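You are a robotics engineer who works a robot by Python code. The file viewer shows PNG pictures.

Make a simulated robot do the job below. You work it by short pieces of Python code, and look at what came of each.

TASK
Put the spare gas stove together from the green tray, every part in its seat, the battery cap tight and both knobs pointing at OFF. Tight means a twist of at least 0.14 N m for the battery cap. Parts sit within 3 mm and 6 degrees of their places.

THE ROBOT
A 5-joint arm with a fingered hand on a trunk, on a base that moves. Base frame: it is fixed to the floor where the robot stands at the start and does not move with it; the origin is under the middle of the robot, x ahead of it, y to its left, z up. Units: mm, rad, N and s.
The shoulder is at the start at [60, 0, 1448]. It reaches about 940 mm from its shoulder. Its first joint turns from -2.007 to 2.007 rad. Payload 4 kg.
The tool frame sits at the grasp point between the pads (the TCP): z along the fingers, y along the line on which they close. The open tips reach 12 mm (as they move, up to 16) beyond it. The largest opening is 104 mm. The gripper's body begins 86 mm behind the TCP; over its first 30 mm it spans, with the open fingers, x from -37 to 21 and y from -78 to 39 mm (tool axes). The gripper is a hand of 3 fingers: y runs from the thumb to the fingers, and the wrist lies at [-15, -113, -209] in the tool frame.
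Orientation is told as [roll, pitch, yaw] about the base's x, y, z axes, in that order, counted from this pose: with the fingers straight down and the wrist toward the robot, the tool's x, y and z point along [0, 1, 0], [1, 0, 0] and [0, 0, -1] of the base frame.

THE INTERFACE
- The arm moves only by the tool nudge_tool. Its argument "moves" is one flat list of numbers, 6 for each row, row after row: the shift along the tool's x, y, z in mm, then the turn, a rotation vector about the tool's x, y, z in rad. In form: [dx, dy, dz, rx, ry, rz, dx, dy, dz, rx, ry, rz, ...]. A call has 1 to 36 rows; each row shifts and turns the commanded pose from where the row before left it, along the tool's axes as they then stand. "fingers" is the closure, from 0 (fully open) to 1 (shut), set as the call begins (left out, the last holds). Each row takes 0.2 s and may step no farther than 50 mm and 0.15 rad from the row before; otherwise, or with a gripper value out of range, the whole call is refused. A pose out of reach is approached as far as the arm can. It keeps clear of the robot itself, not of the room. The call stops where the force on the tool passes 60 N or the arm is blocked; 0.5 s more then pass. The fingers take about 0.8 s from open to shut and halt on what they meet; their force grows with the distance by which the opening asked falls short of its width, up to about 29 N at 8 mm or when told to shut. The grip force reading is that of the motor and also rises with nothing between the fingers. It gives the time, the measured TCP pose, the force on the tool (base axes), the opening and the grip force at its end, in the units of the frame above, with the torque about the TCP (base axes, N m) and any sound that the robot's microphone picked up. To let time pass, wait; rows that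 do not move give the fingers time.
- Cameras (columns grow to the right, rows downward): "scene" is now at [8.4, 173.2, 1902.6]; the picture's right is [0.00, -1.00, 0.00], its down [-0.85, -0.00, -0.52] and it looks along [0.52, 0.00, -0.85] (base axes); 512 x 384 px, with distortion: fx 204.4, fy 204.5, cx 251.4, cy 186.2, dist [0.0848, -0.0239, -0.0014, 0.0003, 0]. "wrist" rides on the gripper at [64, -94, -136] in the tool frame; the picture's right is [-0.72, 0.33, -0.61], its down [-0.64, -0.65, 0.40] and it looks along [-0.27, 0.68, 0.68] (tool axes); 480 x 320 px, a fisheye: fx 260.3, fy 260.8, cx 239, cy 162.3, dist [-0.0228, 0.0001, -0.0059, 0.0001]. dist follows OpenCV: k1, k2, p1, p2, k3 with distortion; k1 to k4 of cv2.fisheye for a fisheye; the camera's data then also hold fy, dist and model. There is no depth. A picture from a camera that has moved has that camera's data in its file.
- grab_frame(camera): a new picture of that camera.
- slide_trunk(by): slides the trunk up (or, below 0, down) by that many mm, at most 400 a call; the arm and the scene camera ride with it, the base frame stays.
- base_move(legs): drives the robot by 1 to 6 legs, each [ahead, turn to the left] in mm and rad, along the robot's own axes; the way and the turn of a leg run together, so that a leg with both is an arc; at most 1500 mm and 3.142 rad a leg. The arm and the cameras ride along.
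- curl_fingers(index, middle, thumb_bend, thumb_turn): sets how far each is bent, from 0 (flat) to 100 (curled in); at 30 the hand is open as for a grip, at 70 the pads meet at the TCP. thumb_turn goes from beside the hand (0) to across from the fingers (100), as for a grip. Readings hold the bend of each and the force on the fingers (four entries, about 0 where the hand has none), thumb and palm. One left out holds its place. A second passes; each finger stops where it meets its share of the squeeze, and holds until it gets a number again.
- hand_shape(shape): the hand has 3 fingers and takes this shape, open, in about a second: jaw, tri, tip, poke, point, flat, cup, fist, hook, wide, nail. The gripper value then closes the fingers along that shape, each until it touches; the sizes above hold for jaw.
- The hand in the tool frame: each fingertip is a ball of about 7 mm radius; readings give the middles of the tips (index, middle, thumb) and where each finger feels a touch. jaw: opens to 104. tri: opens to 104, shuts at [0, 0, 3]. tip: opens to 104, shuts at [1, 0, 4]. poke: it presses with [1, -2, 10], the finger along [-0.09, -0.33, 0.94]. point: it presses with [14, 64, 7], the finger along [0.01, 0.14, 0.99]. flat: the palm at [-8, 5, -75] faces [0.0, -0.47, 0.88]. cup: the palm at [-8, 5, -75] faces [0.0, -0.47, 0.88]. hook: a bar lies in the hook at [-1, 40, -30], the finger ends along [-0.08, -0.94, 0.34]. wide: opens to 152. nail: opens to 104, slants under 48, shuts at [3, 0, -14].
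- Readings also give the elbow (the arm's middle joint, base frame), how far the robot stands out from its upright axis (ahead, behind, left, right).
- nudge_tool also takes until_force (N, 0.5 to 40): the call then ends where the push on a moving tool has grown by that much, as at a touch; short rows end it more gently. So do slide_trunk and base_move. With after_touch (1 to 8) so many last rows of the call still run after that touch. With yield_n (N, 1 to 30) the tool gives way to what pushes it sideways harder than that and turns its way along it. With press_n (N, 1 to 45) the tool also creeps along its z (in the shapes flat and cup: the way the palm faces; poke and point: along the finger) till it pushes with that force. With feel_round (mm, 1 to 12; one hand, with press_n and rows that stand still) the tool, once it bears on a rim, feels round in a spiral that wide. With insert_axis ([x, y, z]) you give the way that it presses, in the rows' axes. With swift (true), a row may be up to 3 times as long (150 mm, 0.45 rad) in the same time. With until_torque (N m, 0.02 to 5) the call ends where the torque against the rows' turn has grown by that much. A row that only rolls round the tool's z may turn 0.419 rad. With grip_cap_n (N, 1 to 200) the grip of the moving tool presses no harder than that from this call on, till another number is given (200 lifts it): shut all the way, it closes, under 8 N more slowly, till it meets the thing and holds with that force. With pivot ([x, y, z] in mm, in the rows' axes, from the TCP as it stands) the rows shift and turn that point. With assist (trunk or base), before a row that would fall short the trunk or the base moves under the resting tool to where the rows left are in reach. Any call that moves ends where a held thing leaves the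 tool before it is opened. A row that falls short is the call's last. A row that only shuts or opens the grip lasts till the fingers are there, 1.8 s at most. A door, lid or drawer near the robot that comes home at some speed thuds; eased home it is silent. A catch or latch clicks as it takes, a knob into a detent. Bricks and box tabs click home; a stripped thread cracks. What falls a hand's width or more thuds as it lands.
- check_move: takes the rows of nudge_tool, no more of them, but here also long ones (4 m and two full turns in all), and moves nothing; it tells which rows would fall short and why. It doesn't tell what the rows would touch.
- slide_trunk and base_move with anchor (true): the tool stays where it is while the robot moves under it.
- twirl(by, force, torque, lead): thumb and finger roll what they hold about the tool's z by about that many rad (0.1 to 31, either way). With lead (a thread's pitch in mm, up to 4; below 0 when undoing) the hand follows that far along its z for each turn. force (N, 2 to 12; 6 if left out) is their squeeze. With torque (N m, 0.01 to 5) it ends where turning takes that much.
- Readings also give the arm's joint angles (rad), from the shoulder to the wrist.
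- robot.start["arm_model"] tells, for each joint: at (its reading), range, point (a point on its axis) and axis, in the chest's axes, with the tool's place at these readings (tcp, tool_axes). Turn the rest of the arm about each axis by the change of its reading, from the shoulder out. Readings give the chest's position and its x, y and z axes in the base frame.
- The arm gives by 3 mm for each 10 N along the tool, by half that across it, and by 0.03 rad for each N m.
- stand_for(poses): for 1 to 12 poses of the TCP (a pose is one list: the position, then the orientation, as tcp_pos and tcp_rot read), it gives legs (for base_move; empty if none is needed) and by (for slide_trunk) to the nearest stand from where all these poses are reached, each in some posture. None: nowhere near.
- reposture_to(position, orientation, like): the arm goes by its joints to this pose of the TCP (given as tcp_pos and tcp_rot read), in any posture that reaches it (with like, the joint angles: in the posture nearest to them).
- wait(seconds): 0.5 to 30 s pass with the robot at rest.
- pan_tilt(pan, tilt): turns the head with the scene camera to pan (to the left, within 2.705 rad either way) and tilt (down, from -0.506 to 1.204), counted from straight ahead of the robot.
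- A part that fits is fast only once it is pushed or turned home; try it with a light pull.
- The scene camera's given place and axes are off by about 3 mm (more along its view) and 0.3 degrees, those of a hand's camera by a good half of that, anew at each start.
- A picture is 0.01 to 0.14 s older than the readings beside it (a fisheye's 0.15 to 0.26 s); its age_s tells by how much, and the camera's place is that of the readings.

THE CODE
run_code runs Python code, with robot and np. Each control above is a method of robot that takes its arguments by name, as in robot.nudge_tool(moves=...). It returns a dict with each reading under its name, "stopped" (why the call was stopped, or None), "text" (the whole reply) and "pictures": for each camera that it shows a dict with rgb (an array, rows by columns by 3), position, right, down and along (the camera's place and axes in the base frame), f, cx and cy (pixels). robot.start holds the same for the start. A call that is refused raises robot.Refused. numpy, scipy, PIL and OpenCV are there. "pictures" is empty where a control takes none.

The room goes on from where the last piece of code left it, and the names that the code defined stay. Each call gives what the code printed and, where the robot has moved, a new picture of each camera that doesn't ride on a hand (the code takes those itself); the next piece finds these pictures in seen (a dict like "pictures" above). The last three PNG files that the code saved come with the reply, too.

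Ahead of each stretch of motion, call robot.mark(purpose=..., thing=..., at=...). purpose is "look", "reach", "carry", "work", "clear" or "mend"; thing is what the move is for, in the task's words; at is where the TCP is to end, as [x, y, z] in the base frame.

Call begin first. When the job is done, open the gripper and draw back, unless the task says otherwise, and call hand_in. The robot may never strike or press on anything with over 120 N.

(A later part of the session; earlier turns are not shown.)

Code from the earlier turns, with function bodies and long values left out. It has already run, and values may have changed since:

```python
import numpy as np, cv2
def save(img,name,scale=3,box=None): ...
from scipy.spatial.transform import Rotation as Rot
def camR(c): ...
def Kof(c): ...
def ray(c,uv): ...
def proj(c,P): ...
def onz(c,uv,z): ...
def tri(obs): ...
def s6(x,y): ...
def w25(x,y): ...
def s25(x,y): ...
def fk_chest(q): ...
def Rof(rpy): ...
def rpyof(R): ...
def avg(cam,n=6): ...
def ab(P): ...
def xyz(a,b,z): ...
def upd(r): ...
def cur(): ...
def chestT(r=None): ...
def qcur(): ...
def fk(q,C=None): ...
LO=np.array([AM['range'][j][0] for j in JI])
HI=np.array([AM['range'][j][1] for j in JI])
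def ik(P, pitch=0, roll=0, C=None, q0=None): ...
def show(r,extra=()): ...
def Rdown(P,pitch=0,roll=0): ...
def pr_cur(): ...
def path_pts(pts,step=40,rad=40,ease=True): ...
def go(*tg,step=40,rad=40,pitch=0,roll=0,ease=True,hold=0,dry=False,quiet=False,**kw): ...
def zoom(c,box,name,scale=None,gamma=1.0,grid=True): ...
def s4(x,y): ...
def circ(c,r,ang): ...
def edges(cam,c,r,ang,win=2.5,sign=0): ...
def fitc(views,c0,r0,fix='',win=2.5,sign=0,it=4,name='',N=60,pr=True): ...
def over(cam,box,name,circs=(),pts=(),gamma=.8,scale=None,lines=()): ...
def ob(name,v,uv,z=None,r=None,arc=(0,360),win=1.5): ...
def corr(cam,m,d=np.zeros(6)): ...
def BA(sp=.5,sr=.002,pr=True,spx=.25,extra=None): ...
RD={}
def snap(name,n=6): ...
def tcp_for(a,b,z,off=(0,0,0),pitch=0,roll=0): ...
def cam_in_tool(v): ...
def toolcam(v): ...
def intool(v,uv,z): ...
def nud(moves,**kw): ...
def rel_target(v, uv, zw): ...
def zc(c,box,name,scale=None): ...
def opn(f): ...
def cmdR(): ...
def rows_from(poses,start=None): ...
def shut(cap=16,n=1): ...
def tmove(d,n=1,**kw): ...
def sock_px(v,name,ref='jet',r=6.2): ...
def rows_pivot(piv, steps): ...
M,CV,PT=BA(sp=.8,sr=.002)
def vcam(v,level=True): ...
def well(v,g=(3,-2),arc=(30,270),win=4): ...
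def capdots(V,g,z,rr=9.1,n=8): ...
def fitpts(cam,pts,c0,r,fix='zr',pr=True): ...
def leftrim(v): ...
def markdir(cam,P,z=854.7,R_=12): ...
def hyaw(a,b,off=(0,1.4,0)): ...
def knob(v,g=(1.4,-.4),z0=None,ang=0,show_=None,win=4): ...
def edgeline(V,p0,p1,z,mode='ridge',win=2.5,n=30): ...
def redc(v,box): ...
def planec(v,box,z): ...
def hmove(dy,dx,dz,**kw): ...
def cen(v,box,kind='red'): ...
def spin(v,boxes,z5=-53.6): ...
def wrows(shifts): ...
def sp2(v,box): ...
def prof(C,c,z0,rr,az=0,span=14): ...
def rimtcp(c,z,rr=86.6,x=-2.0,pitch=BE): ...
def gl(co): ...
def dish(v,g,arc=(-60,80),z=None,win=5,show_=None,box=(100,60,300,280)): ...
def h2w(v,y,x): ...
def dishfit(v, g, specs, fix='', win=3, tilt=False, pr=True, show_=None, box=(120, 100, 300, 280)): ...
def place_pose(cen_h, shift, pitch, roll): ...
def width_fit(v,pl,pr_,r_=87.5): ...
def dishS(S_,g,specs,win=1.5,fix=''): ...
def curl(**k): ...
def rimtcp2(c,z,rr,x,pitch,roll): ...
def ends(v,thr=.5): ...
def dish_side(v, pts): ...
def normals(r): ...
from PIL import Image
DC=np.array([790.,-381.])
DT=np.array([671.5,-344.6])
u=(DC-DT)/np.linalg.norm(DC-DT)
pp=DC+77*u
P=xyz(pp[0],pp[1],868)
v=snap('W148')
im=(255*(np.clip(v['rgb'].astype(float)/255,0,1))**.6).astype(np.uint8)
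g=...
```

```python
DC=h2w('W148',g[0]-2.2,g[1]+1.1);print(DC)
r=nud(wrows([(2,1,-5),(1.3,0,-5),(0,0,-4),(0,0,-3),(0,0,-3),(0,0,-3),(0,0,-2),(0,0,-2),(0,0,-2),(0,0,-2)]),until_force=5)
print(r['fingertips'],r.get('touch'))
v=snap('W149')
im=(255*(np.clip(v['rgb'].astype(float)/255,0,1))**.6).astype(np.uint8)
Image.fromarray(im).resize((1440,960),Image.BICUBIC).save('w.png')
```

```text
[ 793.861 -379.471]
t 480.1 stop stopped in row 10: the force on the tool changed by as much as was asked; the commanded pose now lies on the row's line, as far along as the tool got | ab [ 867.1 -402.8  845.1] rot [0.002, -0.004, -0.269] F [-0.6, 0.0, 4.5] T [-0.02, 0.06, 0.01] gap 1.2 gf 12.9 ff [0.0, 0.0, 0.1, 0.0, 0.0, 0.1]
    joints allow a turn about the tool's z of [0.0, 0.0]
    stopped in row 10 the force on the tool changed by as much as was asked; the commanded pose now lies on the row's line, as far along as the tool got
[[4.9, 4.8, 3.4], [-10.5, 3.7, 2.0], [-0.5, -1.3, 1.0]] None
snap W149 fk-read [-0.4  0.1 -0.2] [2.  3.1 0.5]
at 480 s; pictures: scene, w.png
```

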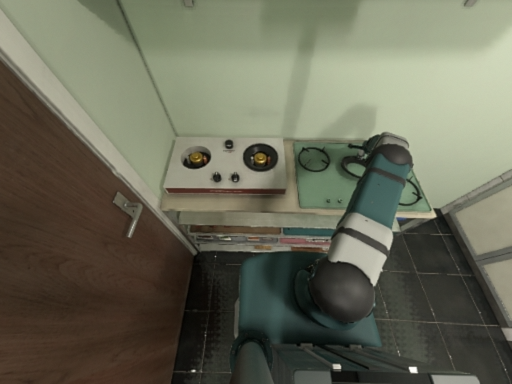

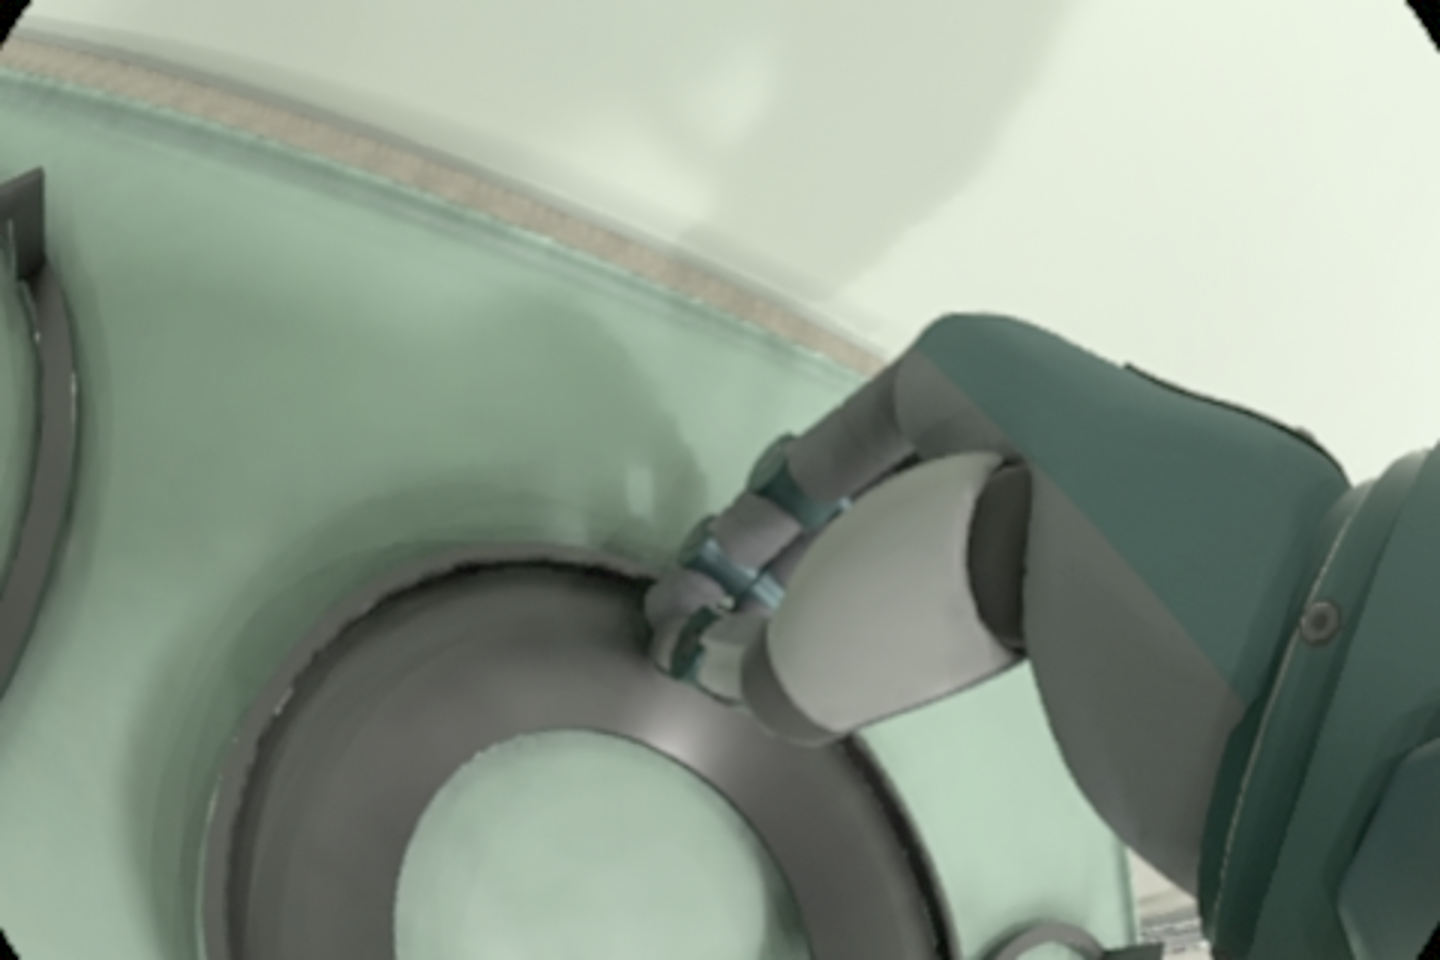

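```python
print(r['text'])
g=dishfit('W149',(-70,-18,-5,-.25,0.06),[(51.5,0,-20,105,-1),(87.5,19,25,105,1)],win=6,tilt=True,show_='f.png',box=(50,170,330,320))
print(h2w('W149',g[0],g[1]),np.hypot(g[0],g[1]))
```

```text
time: 480.1
tcp_pos: [945.5, -141.8, 845.1]
tcp_rot: [0.002, -0.004, -0.269]
contact_force: [-0.6, 0.0, 4.5]
wrist_torque: [-0.02, 0.06, 0.01]
finger_gap: 1.2
grasp_force: 12.9
shape: jaw
bend: [71.0, 71.0, 72.0, 100.0]
finger forces: [0.0, 0.0, 0.1, 0.0, 0.0, 0.1]
fingertips: [[4.9, 4.8, 3.4], [-10.5, 3.7, 2.0], [-0.5, -1.3, 1.0]]
joint angles: [0.552, 1.401, 0.0, 0.873, 0.0, 0.222, 0.005]
elbow: [549.2, -51.0, 1255.1]
joints allow a turn about the tool's z of: [0.0, 0.0]
trunk travel left (down, up): [-747.0, 243.0]
robot x, y, heading: [160.9, 21.9, 0.29]
stands out: [748.0, 286.0, 326.0, 423.0]
chest position: [160.4, 22.5, 1234.0]
chest axes: [[0.959, 0.2835, 0.0004], [-0.2835, 0.959, -0.0002], [-0.0005, 0.0001, 1.0]]
head pan, tilt: [0.003, 1.021]
stopped in row 10: the force on the tool changed by as much as was asked; the commanded pose now lies on the row's line, as far along as the tool got
dish [-68.79 -19.79   1.87] tilt [-19.6  -2.2] mad 0.18
[ 798.193 -383.354] 71.58323733939518
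at 480 s; pictures: f.png
```

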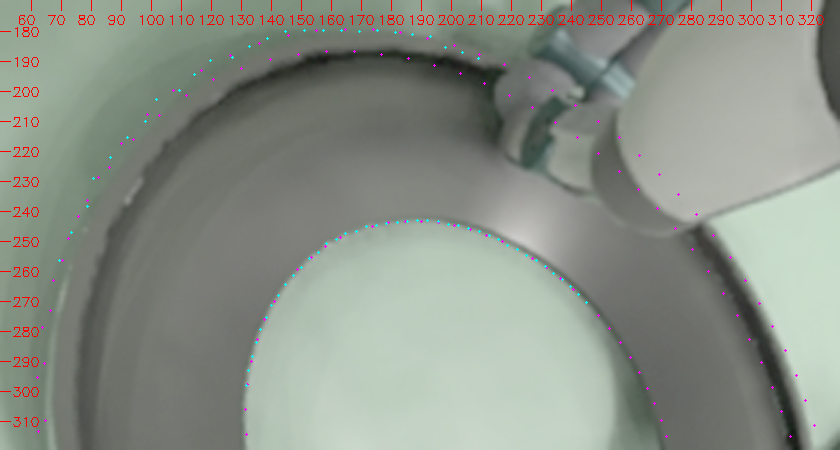

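```python
p0=ab(cur()[0]);D=np.array([671.5-793.6,-344.6+379.5])
E=p0[:2]+D;Mid=p0[:2]+D*.5
robot.mark(purpose='mend',thing='second drip dish: slide it, tipped, onto the pin holders',at=[float(x) for x in xyz(E[0],E[1],845)])
r=go(xyz(Mid[0],Mid[1],p0[2]),step=11,pitch=0,press_n=5)
v=snap('W150')
g2=dishfit('W150',g,[(51.5,0,-20,105,-1),(87.5,19,25,105,1)],win=6,tilt=True,show_='f.png',box=(50,170,330,320))
print(h2w('W150',g2[0],g2[1]))
```

```text
t 482.2 stop None | ab [ 807.4 -385.9  842.9] rot [0.002, -0.005, -0.289] F [1.7, -0.8, 5.3] T [0.02, -0.05, 0.0] gap 1.2 gf 12.8 ff [0.0, 0.0, 0.1, 0.0, 0.1, 0.0]
    joints allow a turn about the tool's z of [0.0, 0.0]
   err [ 1.5 -0.1 -2.2]
snap W150 fk-read [-0.   0.2  0.5] [-1.  -0.9 -1. ]
dish [-58.83 -24.29  -9.73] tilt [-19.8  -4.5] mad 0.22
[ 744.86  -374.259]
at 482 s; pictures: scene, f.png
```

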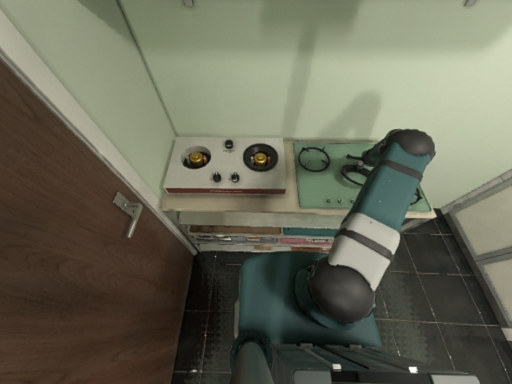

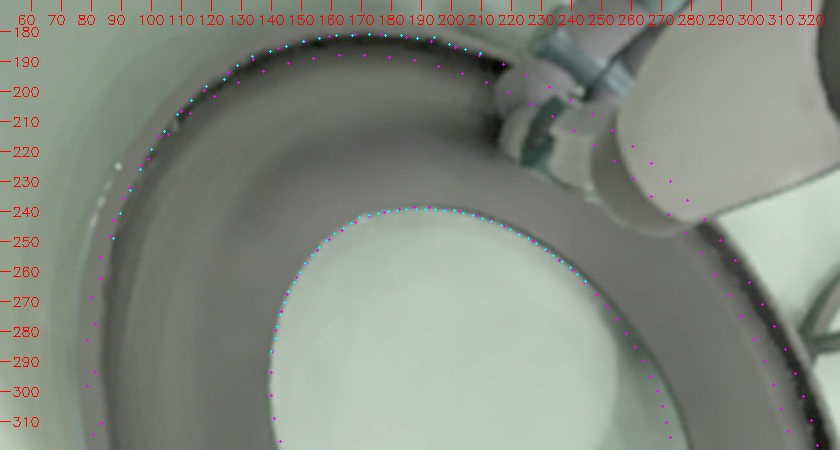

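```python
SPF=[(51.5,0,-10,115,-1),(84,19,30,110,1),(84,19,-70,-45,1)]
for nm in ('W149','W150'):
    g2=dishfit(nm,(-64,-24,-2,-.35,-.07) if nm=='W150' else (-69,-20,0,-.33,-.04),SPF,win=6,tilt=True,show_='f.png',box=(50,170,340,320))
    print(h2w(nm,g2[0],g2[1]),np.degrees(np.arctan2(g2[1],g2[0]))+180)
```

```text
dish [-67.06 -21.56  -5.33] tilt [-16.8  -3.1] mad 0.26
[ 798.737 -385.767] 17.820957511638397
dish [-62.98 -20.86   4.11] tilt [-23.6  -3.7] mad 0.16
[ 743.243 -369.121] 18.32574502110944
at 482 s; pictures: f.png
```

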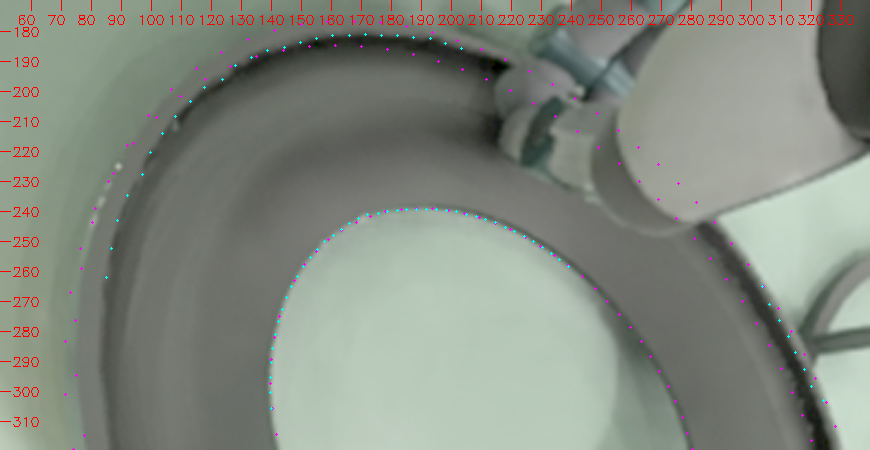

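```python
p0=ab(cur()[0]);E=p0[:2]+np.array([-66.5,22.5])
r=go(xyz(E[0],E[1],p0[2]),step=11,pitch=0,press_n=4.5)
v=snap('W151')
g3=dishfit('W151',g2,SPF,win=6,tilt=True,show_='f.png',box=(50,170,340,320))
print(h2w('W151',g3[0],g3[1]))
im=(255*(np.clip(v['rgb'].astype(float)/255,0,1))**.6).astype(np.uint8)
Image.fromarray(im).resize((1440,960),Image.BICUBIC).save('w.png')
```

```text
t 484.5 stop None | ab [ 740.7 -362.8  843.4] rot [0.0, -0.006, -0.316] F [1.8, 0.8, 4.5] T [0.03, -0.05, 0.02] gap 1.2 gf 12.7 ff [0.0, 0.0, 0.0, 0.0, 0.0, 0.1]
    joints allow a turn about the tool's z of [0.0, 0.0]
   err [-0.4  0.5  0.5]
snap W151 fk-read [ 0.8 -0.7  0.3] [-1.5 -0.7  1.2]
dish [-62.16 -23.57   4.45] tilt [-23.1  -4.3] mad 0.15
[ 676.155 -347.038]
at 485 s; pictures: scene, f.png, w.png
```

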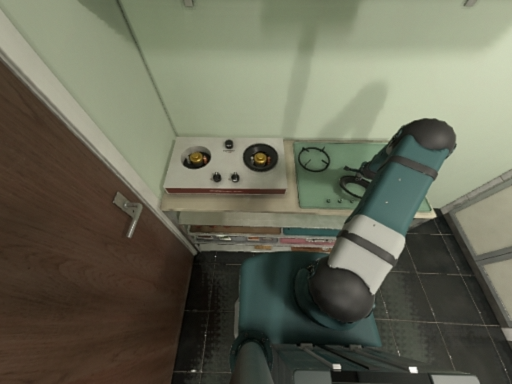

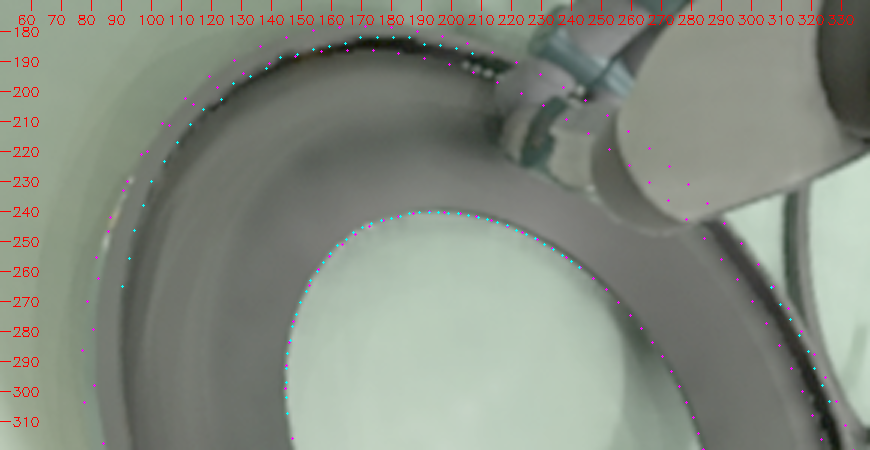

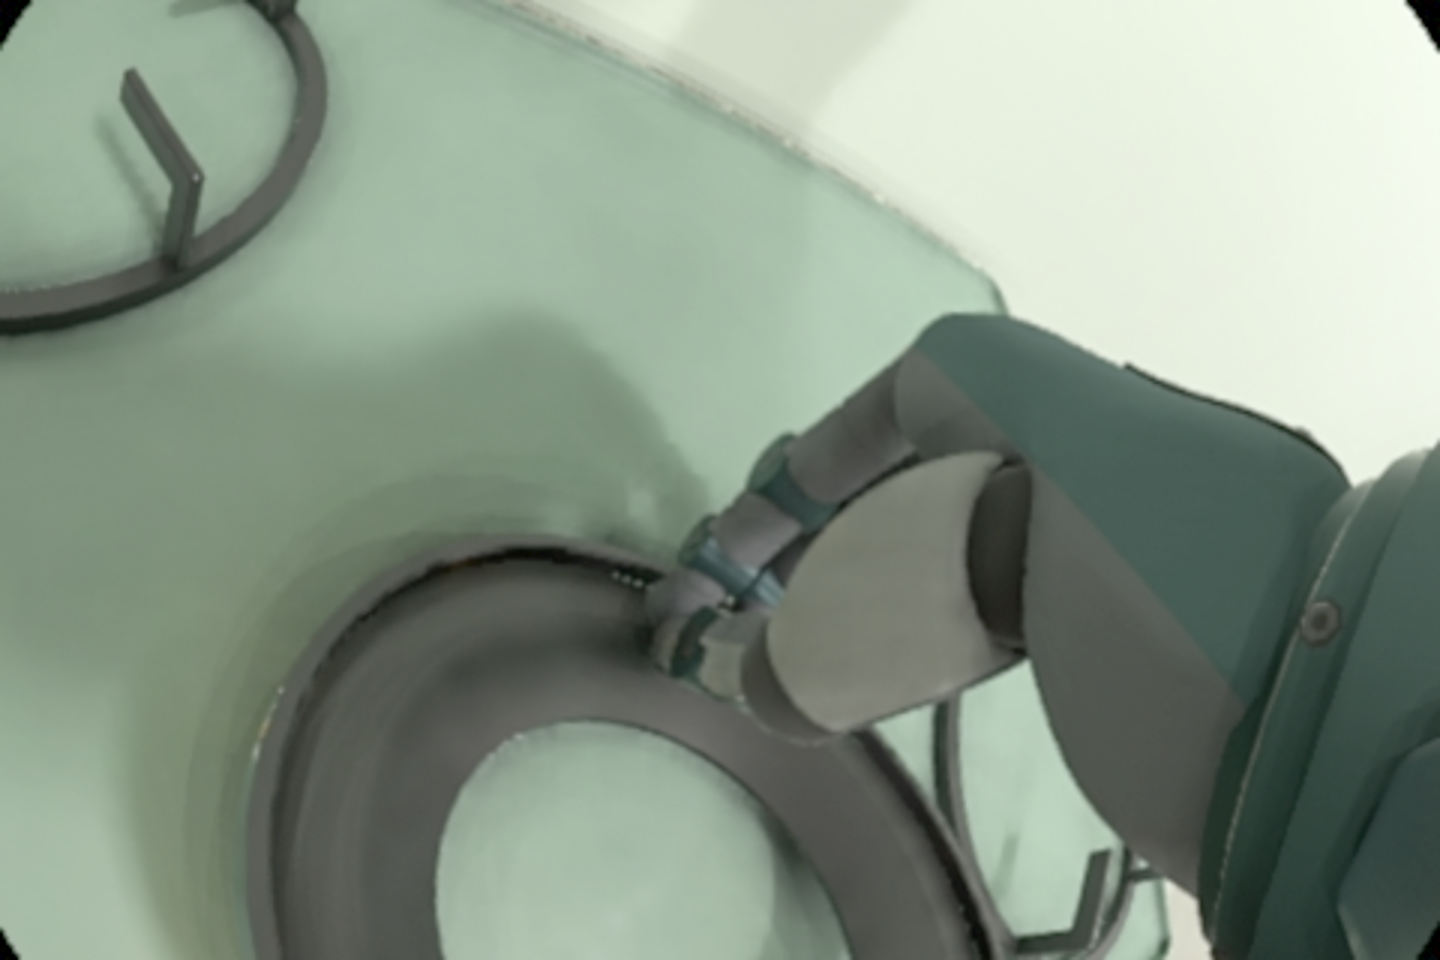

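```python
B47=np.radians(47)
H=rimtcp((672,-344),886,rr=99,x=-3,pitch=B47);print(ab(H))
print(ik(H,B47)[0],LO,HI, ik(rimtcp((672,-344),858,rr=86,x=-3,pitch=B47),np.radians(50))[0])
robot.mark(purpose='reach',thing='second drip dish: its near rim, now raised',at=[float(x) for x in rimtcp((672,-344),858,rr=86,x=-3,pitch=B47)])
r=nud(wrows([(0,0,2),(0,0,2.5),(0,0,2.5),(0,0,3),(0,0,4),(0,0,8),(0,0,10)]))
v=snap('W152')
g4=dishfit('W152',(-68,-23,-42,-.11,-.06),SPF,win=6,tilt=True,show_='f.png',box=(50,170,340,320))
print(h2w('W152',g4[0],g4[1]))
```

```text
[ 594.286 -282.581  886.   ]
[ 0.64   1.316  2.256 -1.896  0.   ] [-1.955 -0.314  0.035 -2.007 -3.002] [1.955 2.705 2.566 2.007 3.002] [ 0.64   1.427  2.125 -1.929  0.   ]
t 486.5 stop None | ab [ 740.3 -363.   872. ] rot [-0.004, -0.002, -0.313] F [0.1, -0.4, -0.1] T [-0.07, 0.0, -0.02] gap 0.4 gf 13.0 ff [0.0, 0.0, 0.0, 0.0, 0.0, 0.0]
    joints allow a turn about the tool's z of [0.0, 0.0]
snap W152 fk-read [-1.  -0.1 -0.1] [ 2.1 -0.6 -3. ]
dish [-64.68 -23.37 -41.49] tilt [-7.3 -5.9] mad 0.27
[ 673.673 -345.821]
at 487 s; pictures: scene, f.png
```

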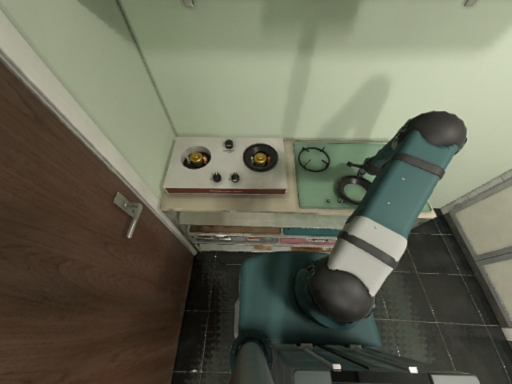

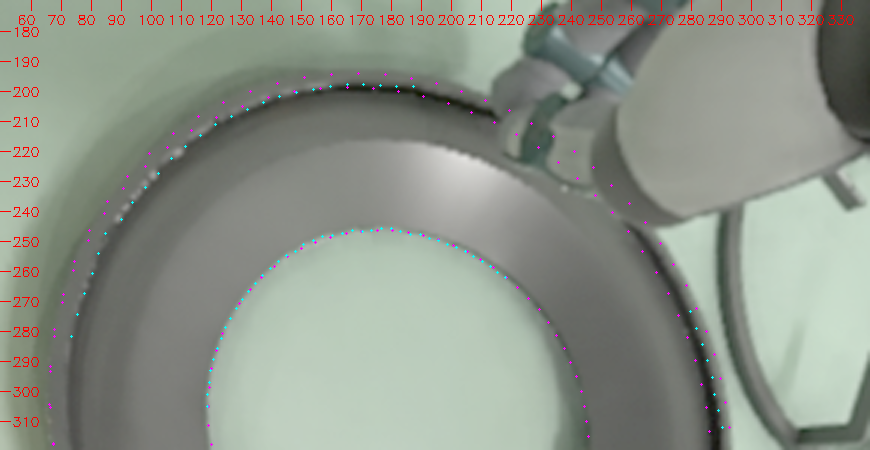

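```python
H=rimtcp((672.5,-343.8),888,rr=100,x=-3,pitch=B47)
r=go(xyz(715,-350,898),xyz(ab(H)[0]+8,ab(H)[1]-4,902),H,step=22,rad=30,pitch=B47,fingers=.87,grip_cap_n=200)
print(r['fingertips'])
v=snap('W153')
im=(255*(np.clip(v['rgb'].astype(float)/255,0,1))**.6).astype(np.uint8)
Image.fromarray(im).resize((1440,960),Image.BICUBIC).save('w.png')
```

```text
t 489.1 stop None | ab [ 594.1 -281.2  888.3] rot [-0.003, -0.819, -0.352] F [-0.5, -0.2, 0.5] T [-0.01, 0.02, 0.01] gap 11.8 gf 0.0 ff [0.0, 0.1, 0.1, 0.0, 0.0, 0.1]
    joints allow a turn about the tool's z of [0.0, 0.0]
   err [-0.1  0.5  0.3]
[[5.3, 13.6, 4.0], [-11.1, 13.9, 3.4], [1.2, -14.2, 2.9]]
snap W153 fk-read [-1.   1.  -0.1] [ 1.3 -2.5  2.7]
at 489 s; pictures: scene, w.png
```

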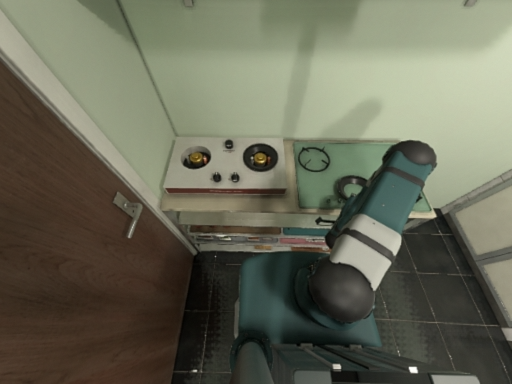

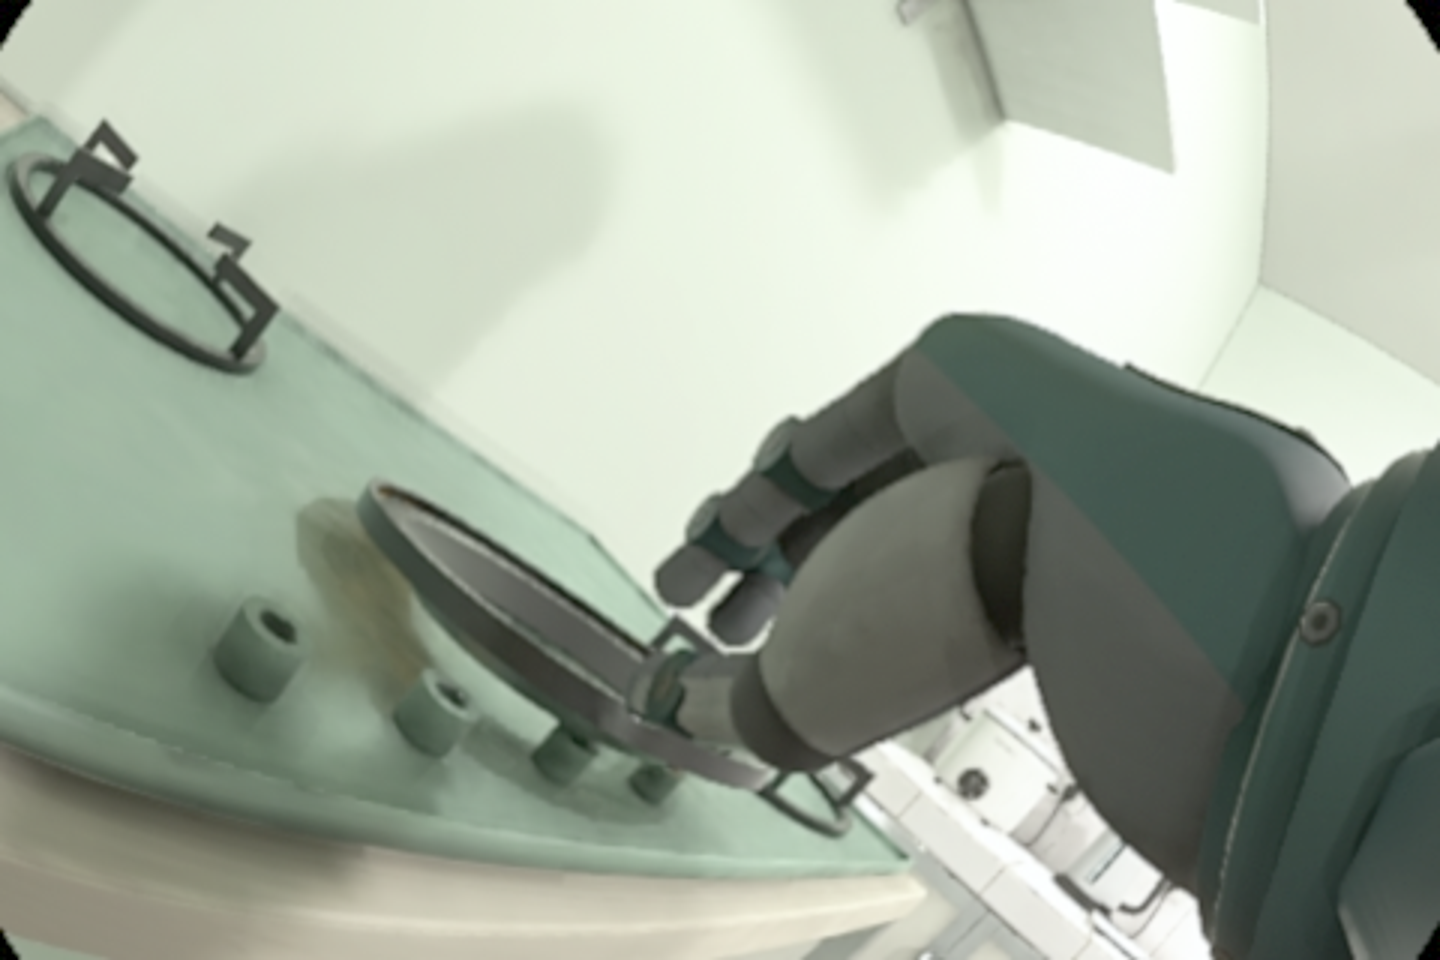

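```python
SPG=[(84,19,0,70,1),(87.5,19,110,150,-1),(87.5,11,75,125,1),(87.5,15,60,78,1),(87.5,19,175,215,-1)]
for y0 in (96,100,104):
  for z0 in (-55,-52):
    g5=dishfit('W153',(y0,-4,z0,-.115,-.08),SPG,win=4,tilt=True,fix='y')
g5=dishfit('W153',(100,-4,-53,-.115,-.08),SPG,win=4,tilt=True,fix='y',show_='f.png',box=(110,140,290,290))
zoom(CV['W153'],(110,140,290,290),'w.png',gamma=.45)
```

```text
dish [ 96.    -6.24 -53.9 ] tilt [-6.8 -4.4] mad 0.19
dish [ 96.    -6.22 -53.9 ] tilt [-6.8 -4.4] mad 0.2
dish [100.    -5.88 -54.78] tilt [-6.8 -4.6] mad 0.21
dish [100.    -5.85 -54.77] tilt [-6.8 -4.6] mad 0.21
dish [104.    -5.64 -56.16] tilt [-6.6 -4.2] mad 0.2
dish [104.    -5.67 -56.16] tilt [-6.6 -4.3] mad 0.19
dish [100.    -5.9  -54.75] tilt [-6.8 -4.6] mad 0.23
at 489 s; pictures: f.png, w.png
```

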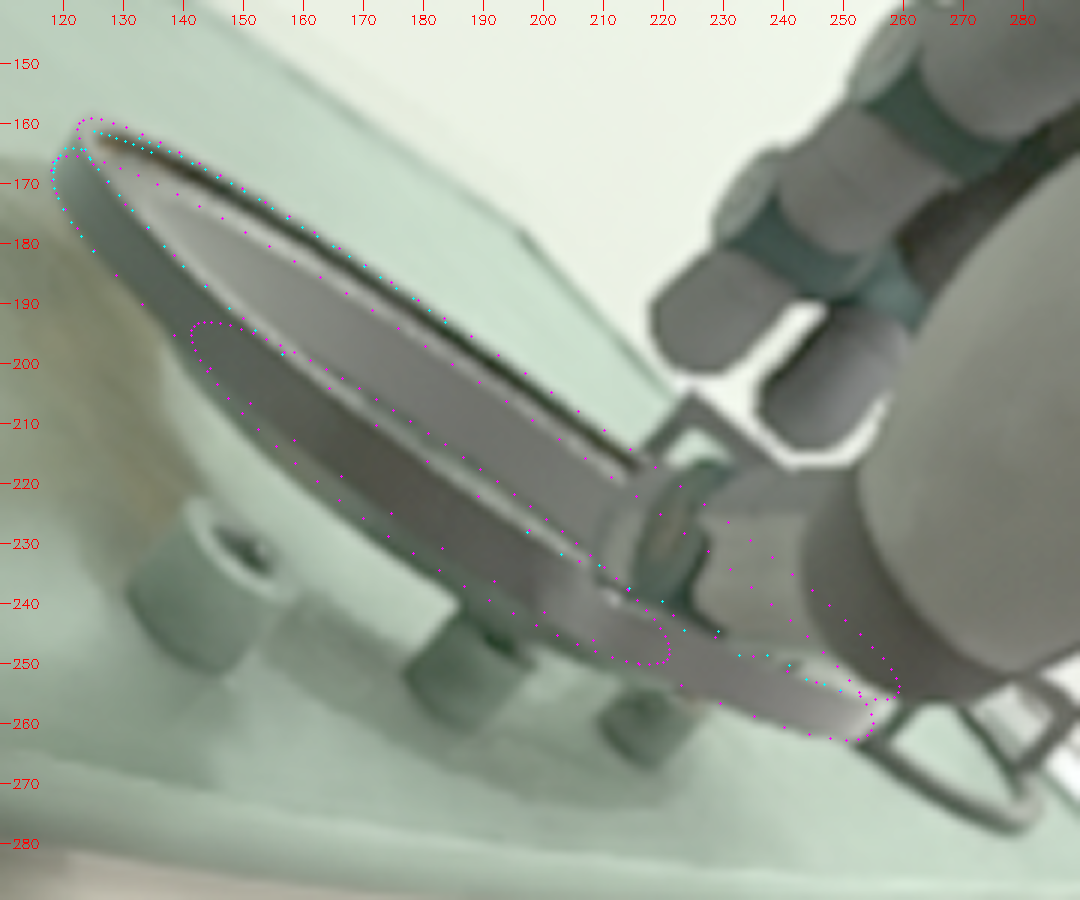

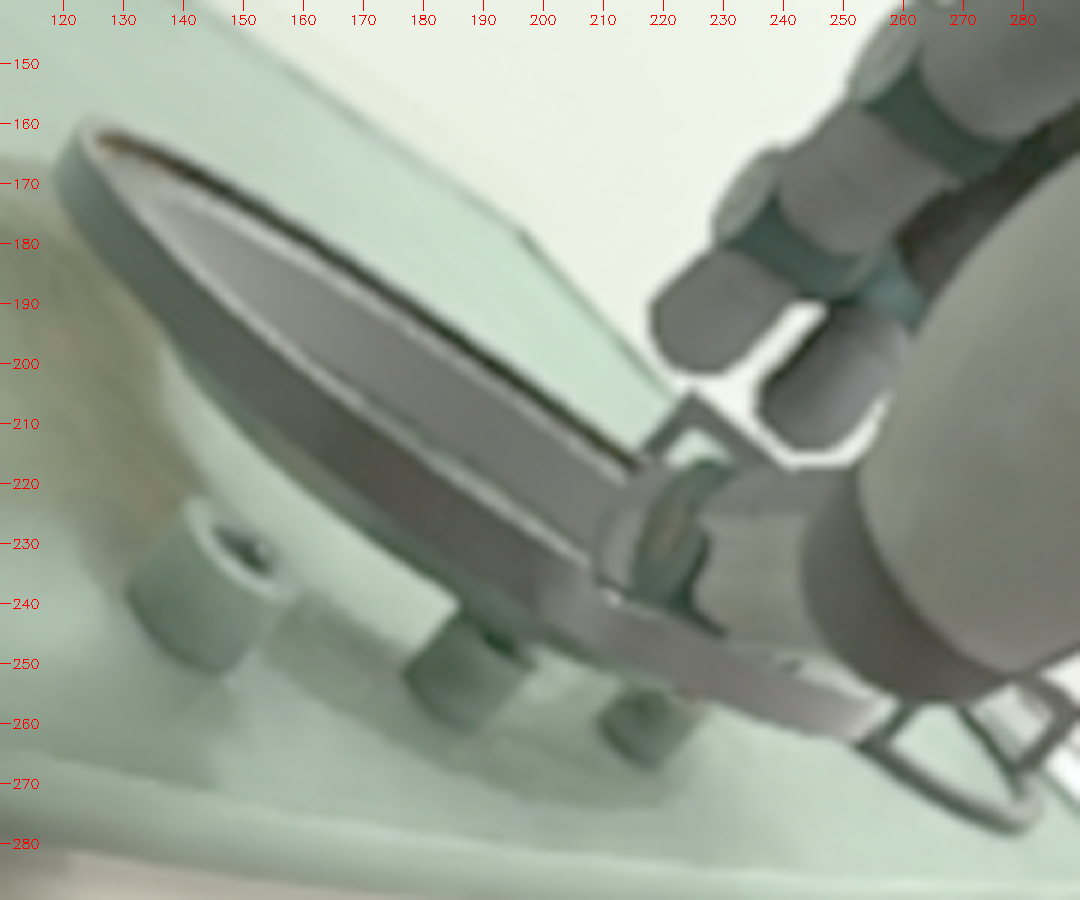

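```python
print(width_fit('W153',(118,169),(257.5,258)))
C2=h2w('W153',97.8,-4.8);print(C2)
RL=-0.075
G=rimtcp2(C2,858.7,84.1,-2.7,B47,RL);zt=Rdown(G,B47,RL)[:,2]
print(ab(G).round(1),zt.round(2))
r=go(G-22*zt,G,step=7,rad=8,pitch=B47,roll=RL,fingers=.83,until_force=4,hold=1)
print(r['fingertips'],r.get('touch'))
v=snap('W154')
g6=dishfit('W154',(86.3,-3.8,-25.3,-.118,-.08),SPG[:4],win=4,tilt=True,fix='y',show_='f.png',box=(110,110,290,270))
zoom(CV['W154'],(170,160,280,260),'w.png',gamma=.45)
```

```text
[105.032  -6.119]
[ 669.796 -343.332]
[ 603.5 -291.6  858.7] [ 0.67 -0.29 -0.68]
t 491.2 stop None | ab [ 602.5 -291.8  859.3] rot [-0.099, -0.817, -0.274] F [0.2, 0.1, -0.9] T [0.0, -0.02, -0.04] gap 15.4 gf 0.1 ff [0.0, 0.0, 0.0, 0.0, 0.0, 0.1]
    joints allow a turn about the tool's z of [0.0, 0.0]
   err [-0.8 -0.5  0.6]
[[5.4, 15.2, 4.0], [-10.7, 15.7, 4.2], [0.4, -15.9, 2.9]] None
snap W154 fk-read [-0.1  0.7 -1. ] [-0.3 -1.2 -0.1]
dish [ 86.3   -1.72 -25.91] tilt [-7.5 -4.1] mad 0.18
at 491 s; pictures: scene, f.png, w.png
```

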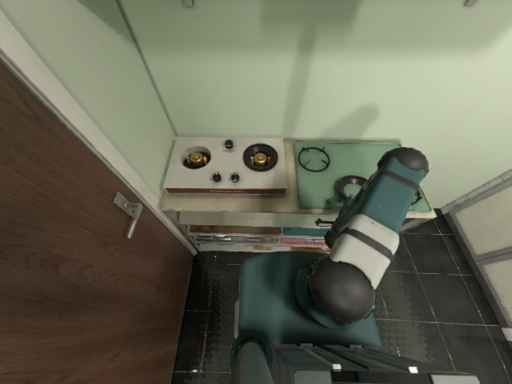

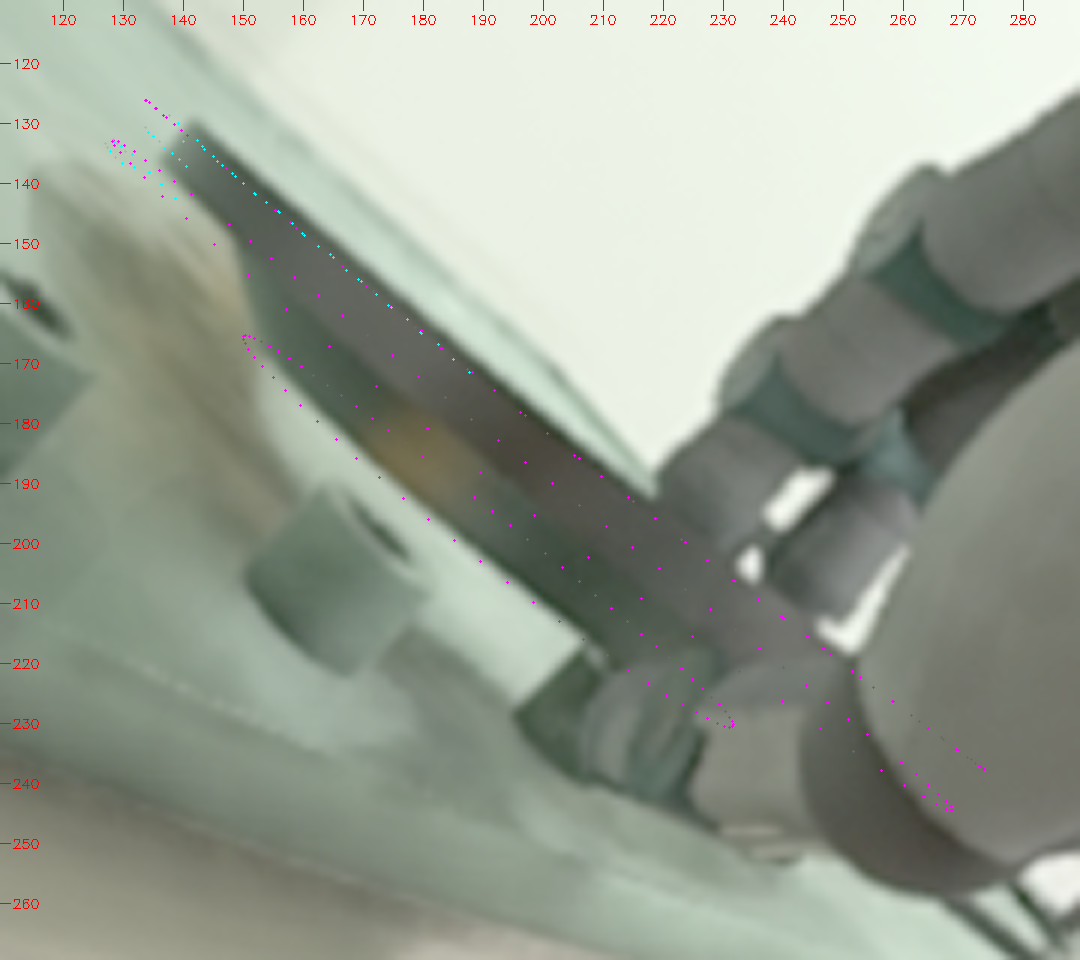

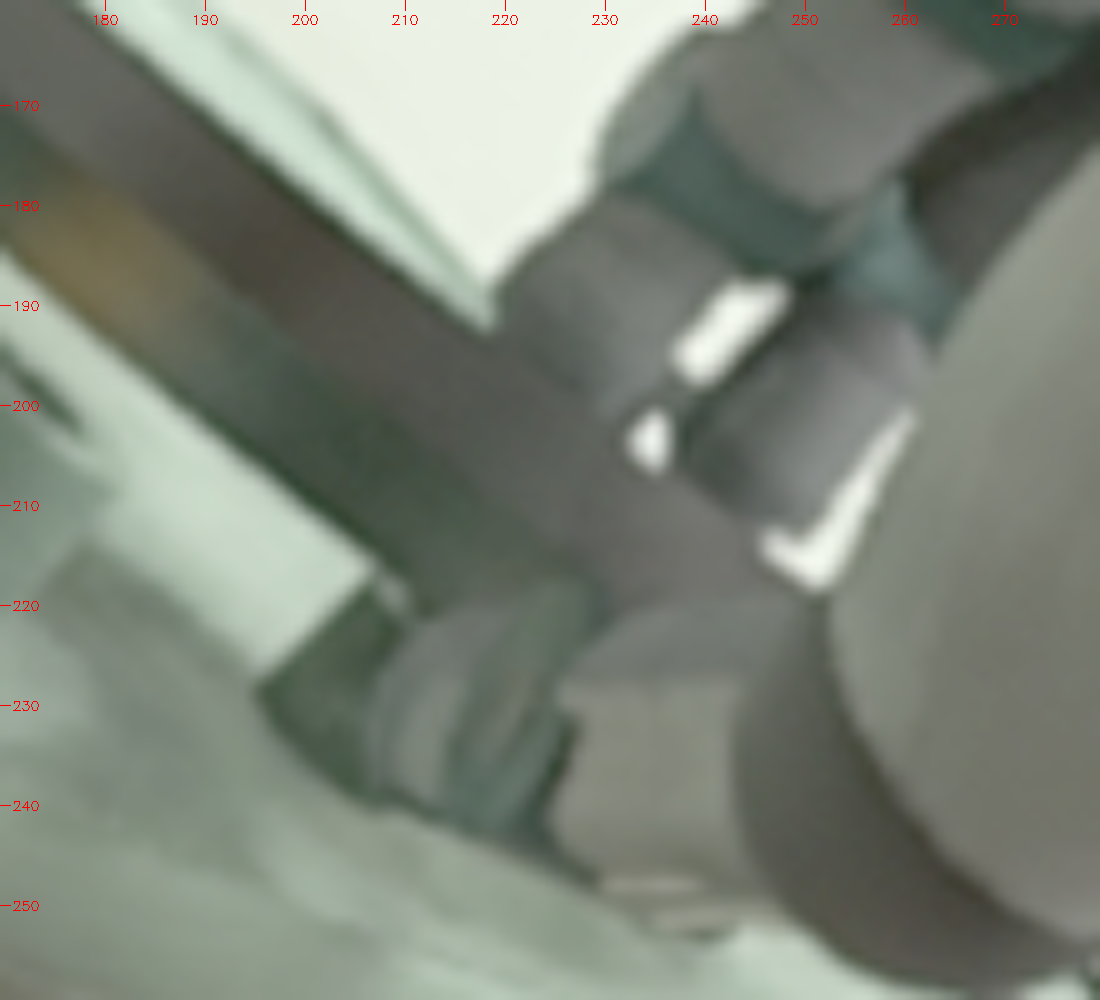

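```python
def rim_in_tool(v,g):
    R=Rof(RD[v]['tcp_rot']); yaw=RD[v]['tcp_rot'][2]; A=Rot.from_euler('z',-yaw).as_matrix()@R
    Rd=Rot.from_rotvec([g[4],-g[3],0]).as_matrix();an=np.radians(np.arange(150,210,.25))
    for nm,r_,dz,xs in (('outer bottom',87.5,11,(0,)),('inner top',84,19,(6,-11))):
        L=(np.c_[r_*np.cos(an),r_*np.sin(an),np.full(len(an),dz)]@Rd.T+g[:3]-[2.1,-1.1,0])@A
        for x_ in xs: print('  ',nm,L[np.abs(L[:,0]-x_).argmin()].round(1))
    print('   centre',((g[:3]-[2.1,-1.1,0])@A).round(1),'normal',(Rd[:,2]@A).round(3))
for y0 in (86,89,92):
    g6=dishfit('W154',(y0,-10,-26,-.125,-.07),[(87.5,19,95,175,0),(87.5,11,75,100,1),(87.5,15,62,80,1),(51.5,-1.0,110,160,0)][:3],win=3,tilt=True,fix='yp',show_='f.png',box=(110,110,290,270))
    rim_in_tool('W154',g6)
```

```text
dish [ 86.    -8.06 -23.78] tilt [-7.2 -3.4] mad 0.19
   outer bottom [ 0.2 -2.7  0.6]
   inner top [ 6.1  6.  -1.1]
   inner top [-11.1   6.4  -0.6]
   centre [ 0.7 40.1 77.8] normal [ 0.002  0.807 -0.59 ]
dish [ 89.   -32.19 -22.3 ] tilt [-7.2 -3.7] mad 0.21
   outer bottom [0.1 2.2 6.8]
   inner top [ 5.9 11.8  6.5]
   inner top [-11.1   9.4   3. ]
   centre [-23.2  43.2  81.3] normal [ 0.006  0.807 -0.59 ]
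dish [ 92.    -8.   -24.51] tilt [-7.2 -3.4] mad 0.17
   outer bottom [-0.   0.9  5.5]
   inner top [5.9 9.5 3.7]
   inner top [-10.9  10.    4.3]
   centre [ 1.3 43.7 82.6] normal [ 0.002  0.807 -0.59 ]
at 491 s; pictures: f.png
```

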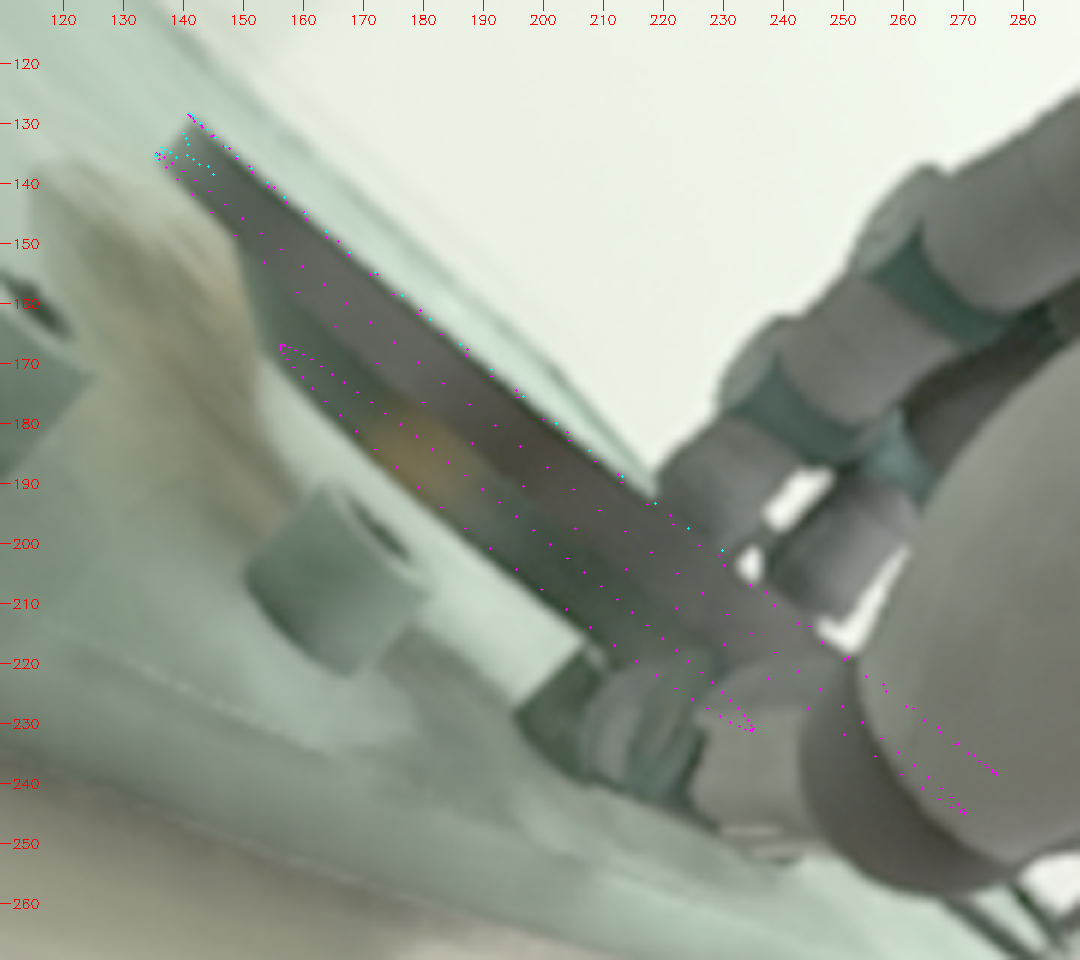

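```python
r=nud([1.2,1.7,.6,0,0,0, 1.1,1.5,.6,0,0,0, 0,0,0,0,0,0])
r=shut(29,4);normals(r)
v=snap('W155')
g7=dishfit('W155',(86,-10,-24,-.125,-.07),[(87.5,19,95,175,0),(87.5,11,75,100,1),(87.5,15,62,80,1)],win=3,tilt=True,fix='yp',show_='f.png',box=(110,110,290,270))
rim_in_tool('W155',g7)
```

```text
t 492.7 stop None | ab [ 606.9 -291.1  859. ] rot [-0.109, -0.822, -0.258] F [0.2, 0.1, -1.3] T [0.04, -0.01, 0.07] gap 15.4 gf 0.0 ff [0.0, 0.1, 0.1, 0.1, 0.0, 0.0]
    joints allow a turn about the tool's z of [0.0, 0.0]
t 494.2 stop None | ab [ 607.  -291.4  859.2] rot [-0.11, -0.825, -0.26] F [0.2, 0.2, 0.7] T [-0.04, -0.05, -0.02] gap 0.0 gf 28.9 ff [21.1, 10.3, 0.0, 0.0, 28.1, 0.0]
    mean force [0.25, -0.2, 0.75]
    touch [[6.8, 2.0, 1.2], [-13.6, 4.1, 9.3], [0.0, -5.7, 1.6]]
    joints allow a turn about the tool's z of [0.0, 0.0]
   tips [[6.0, 4.8, 3.3], [-11.5, 6.8, 2.3], [-0.5, -10.3, 2.9]]
    index offset [ 0.8 -2.8 -2.1] normal 11 dist 3.5
    middle offset [-2.1 -2.7  7. ] normal 116 dist 7.5
    thumb offset [ 0.5  4.6 -1.3] normal 63 dist 4.8
snap W155 fk-read [-0.8  0.5  0.8] [-0.3 -0.6  0.7]
dish [ 86.   -10.95 -25.49] tilt [-7.2 -3.4] mad 0.1
   outer bottom [ 0.1 -3.9  2.1]
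   inner top [5.9 4.8 0.5]
   inner top [-11.    4.9   0.7]
   centre [-1.1 38.2 79.5] normal [-0.005  0.812 -0.584]
at 494 s; pictures: scene, f.png
```

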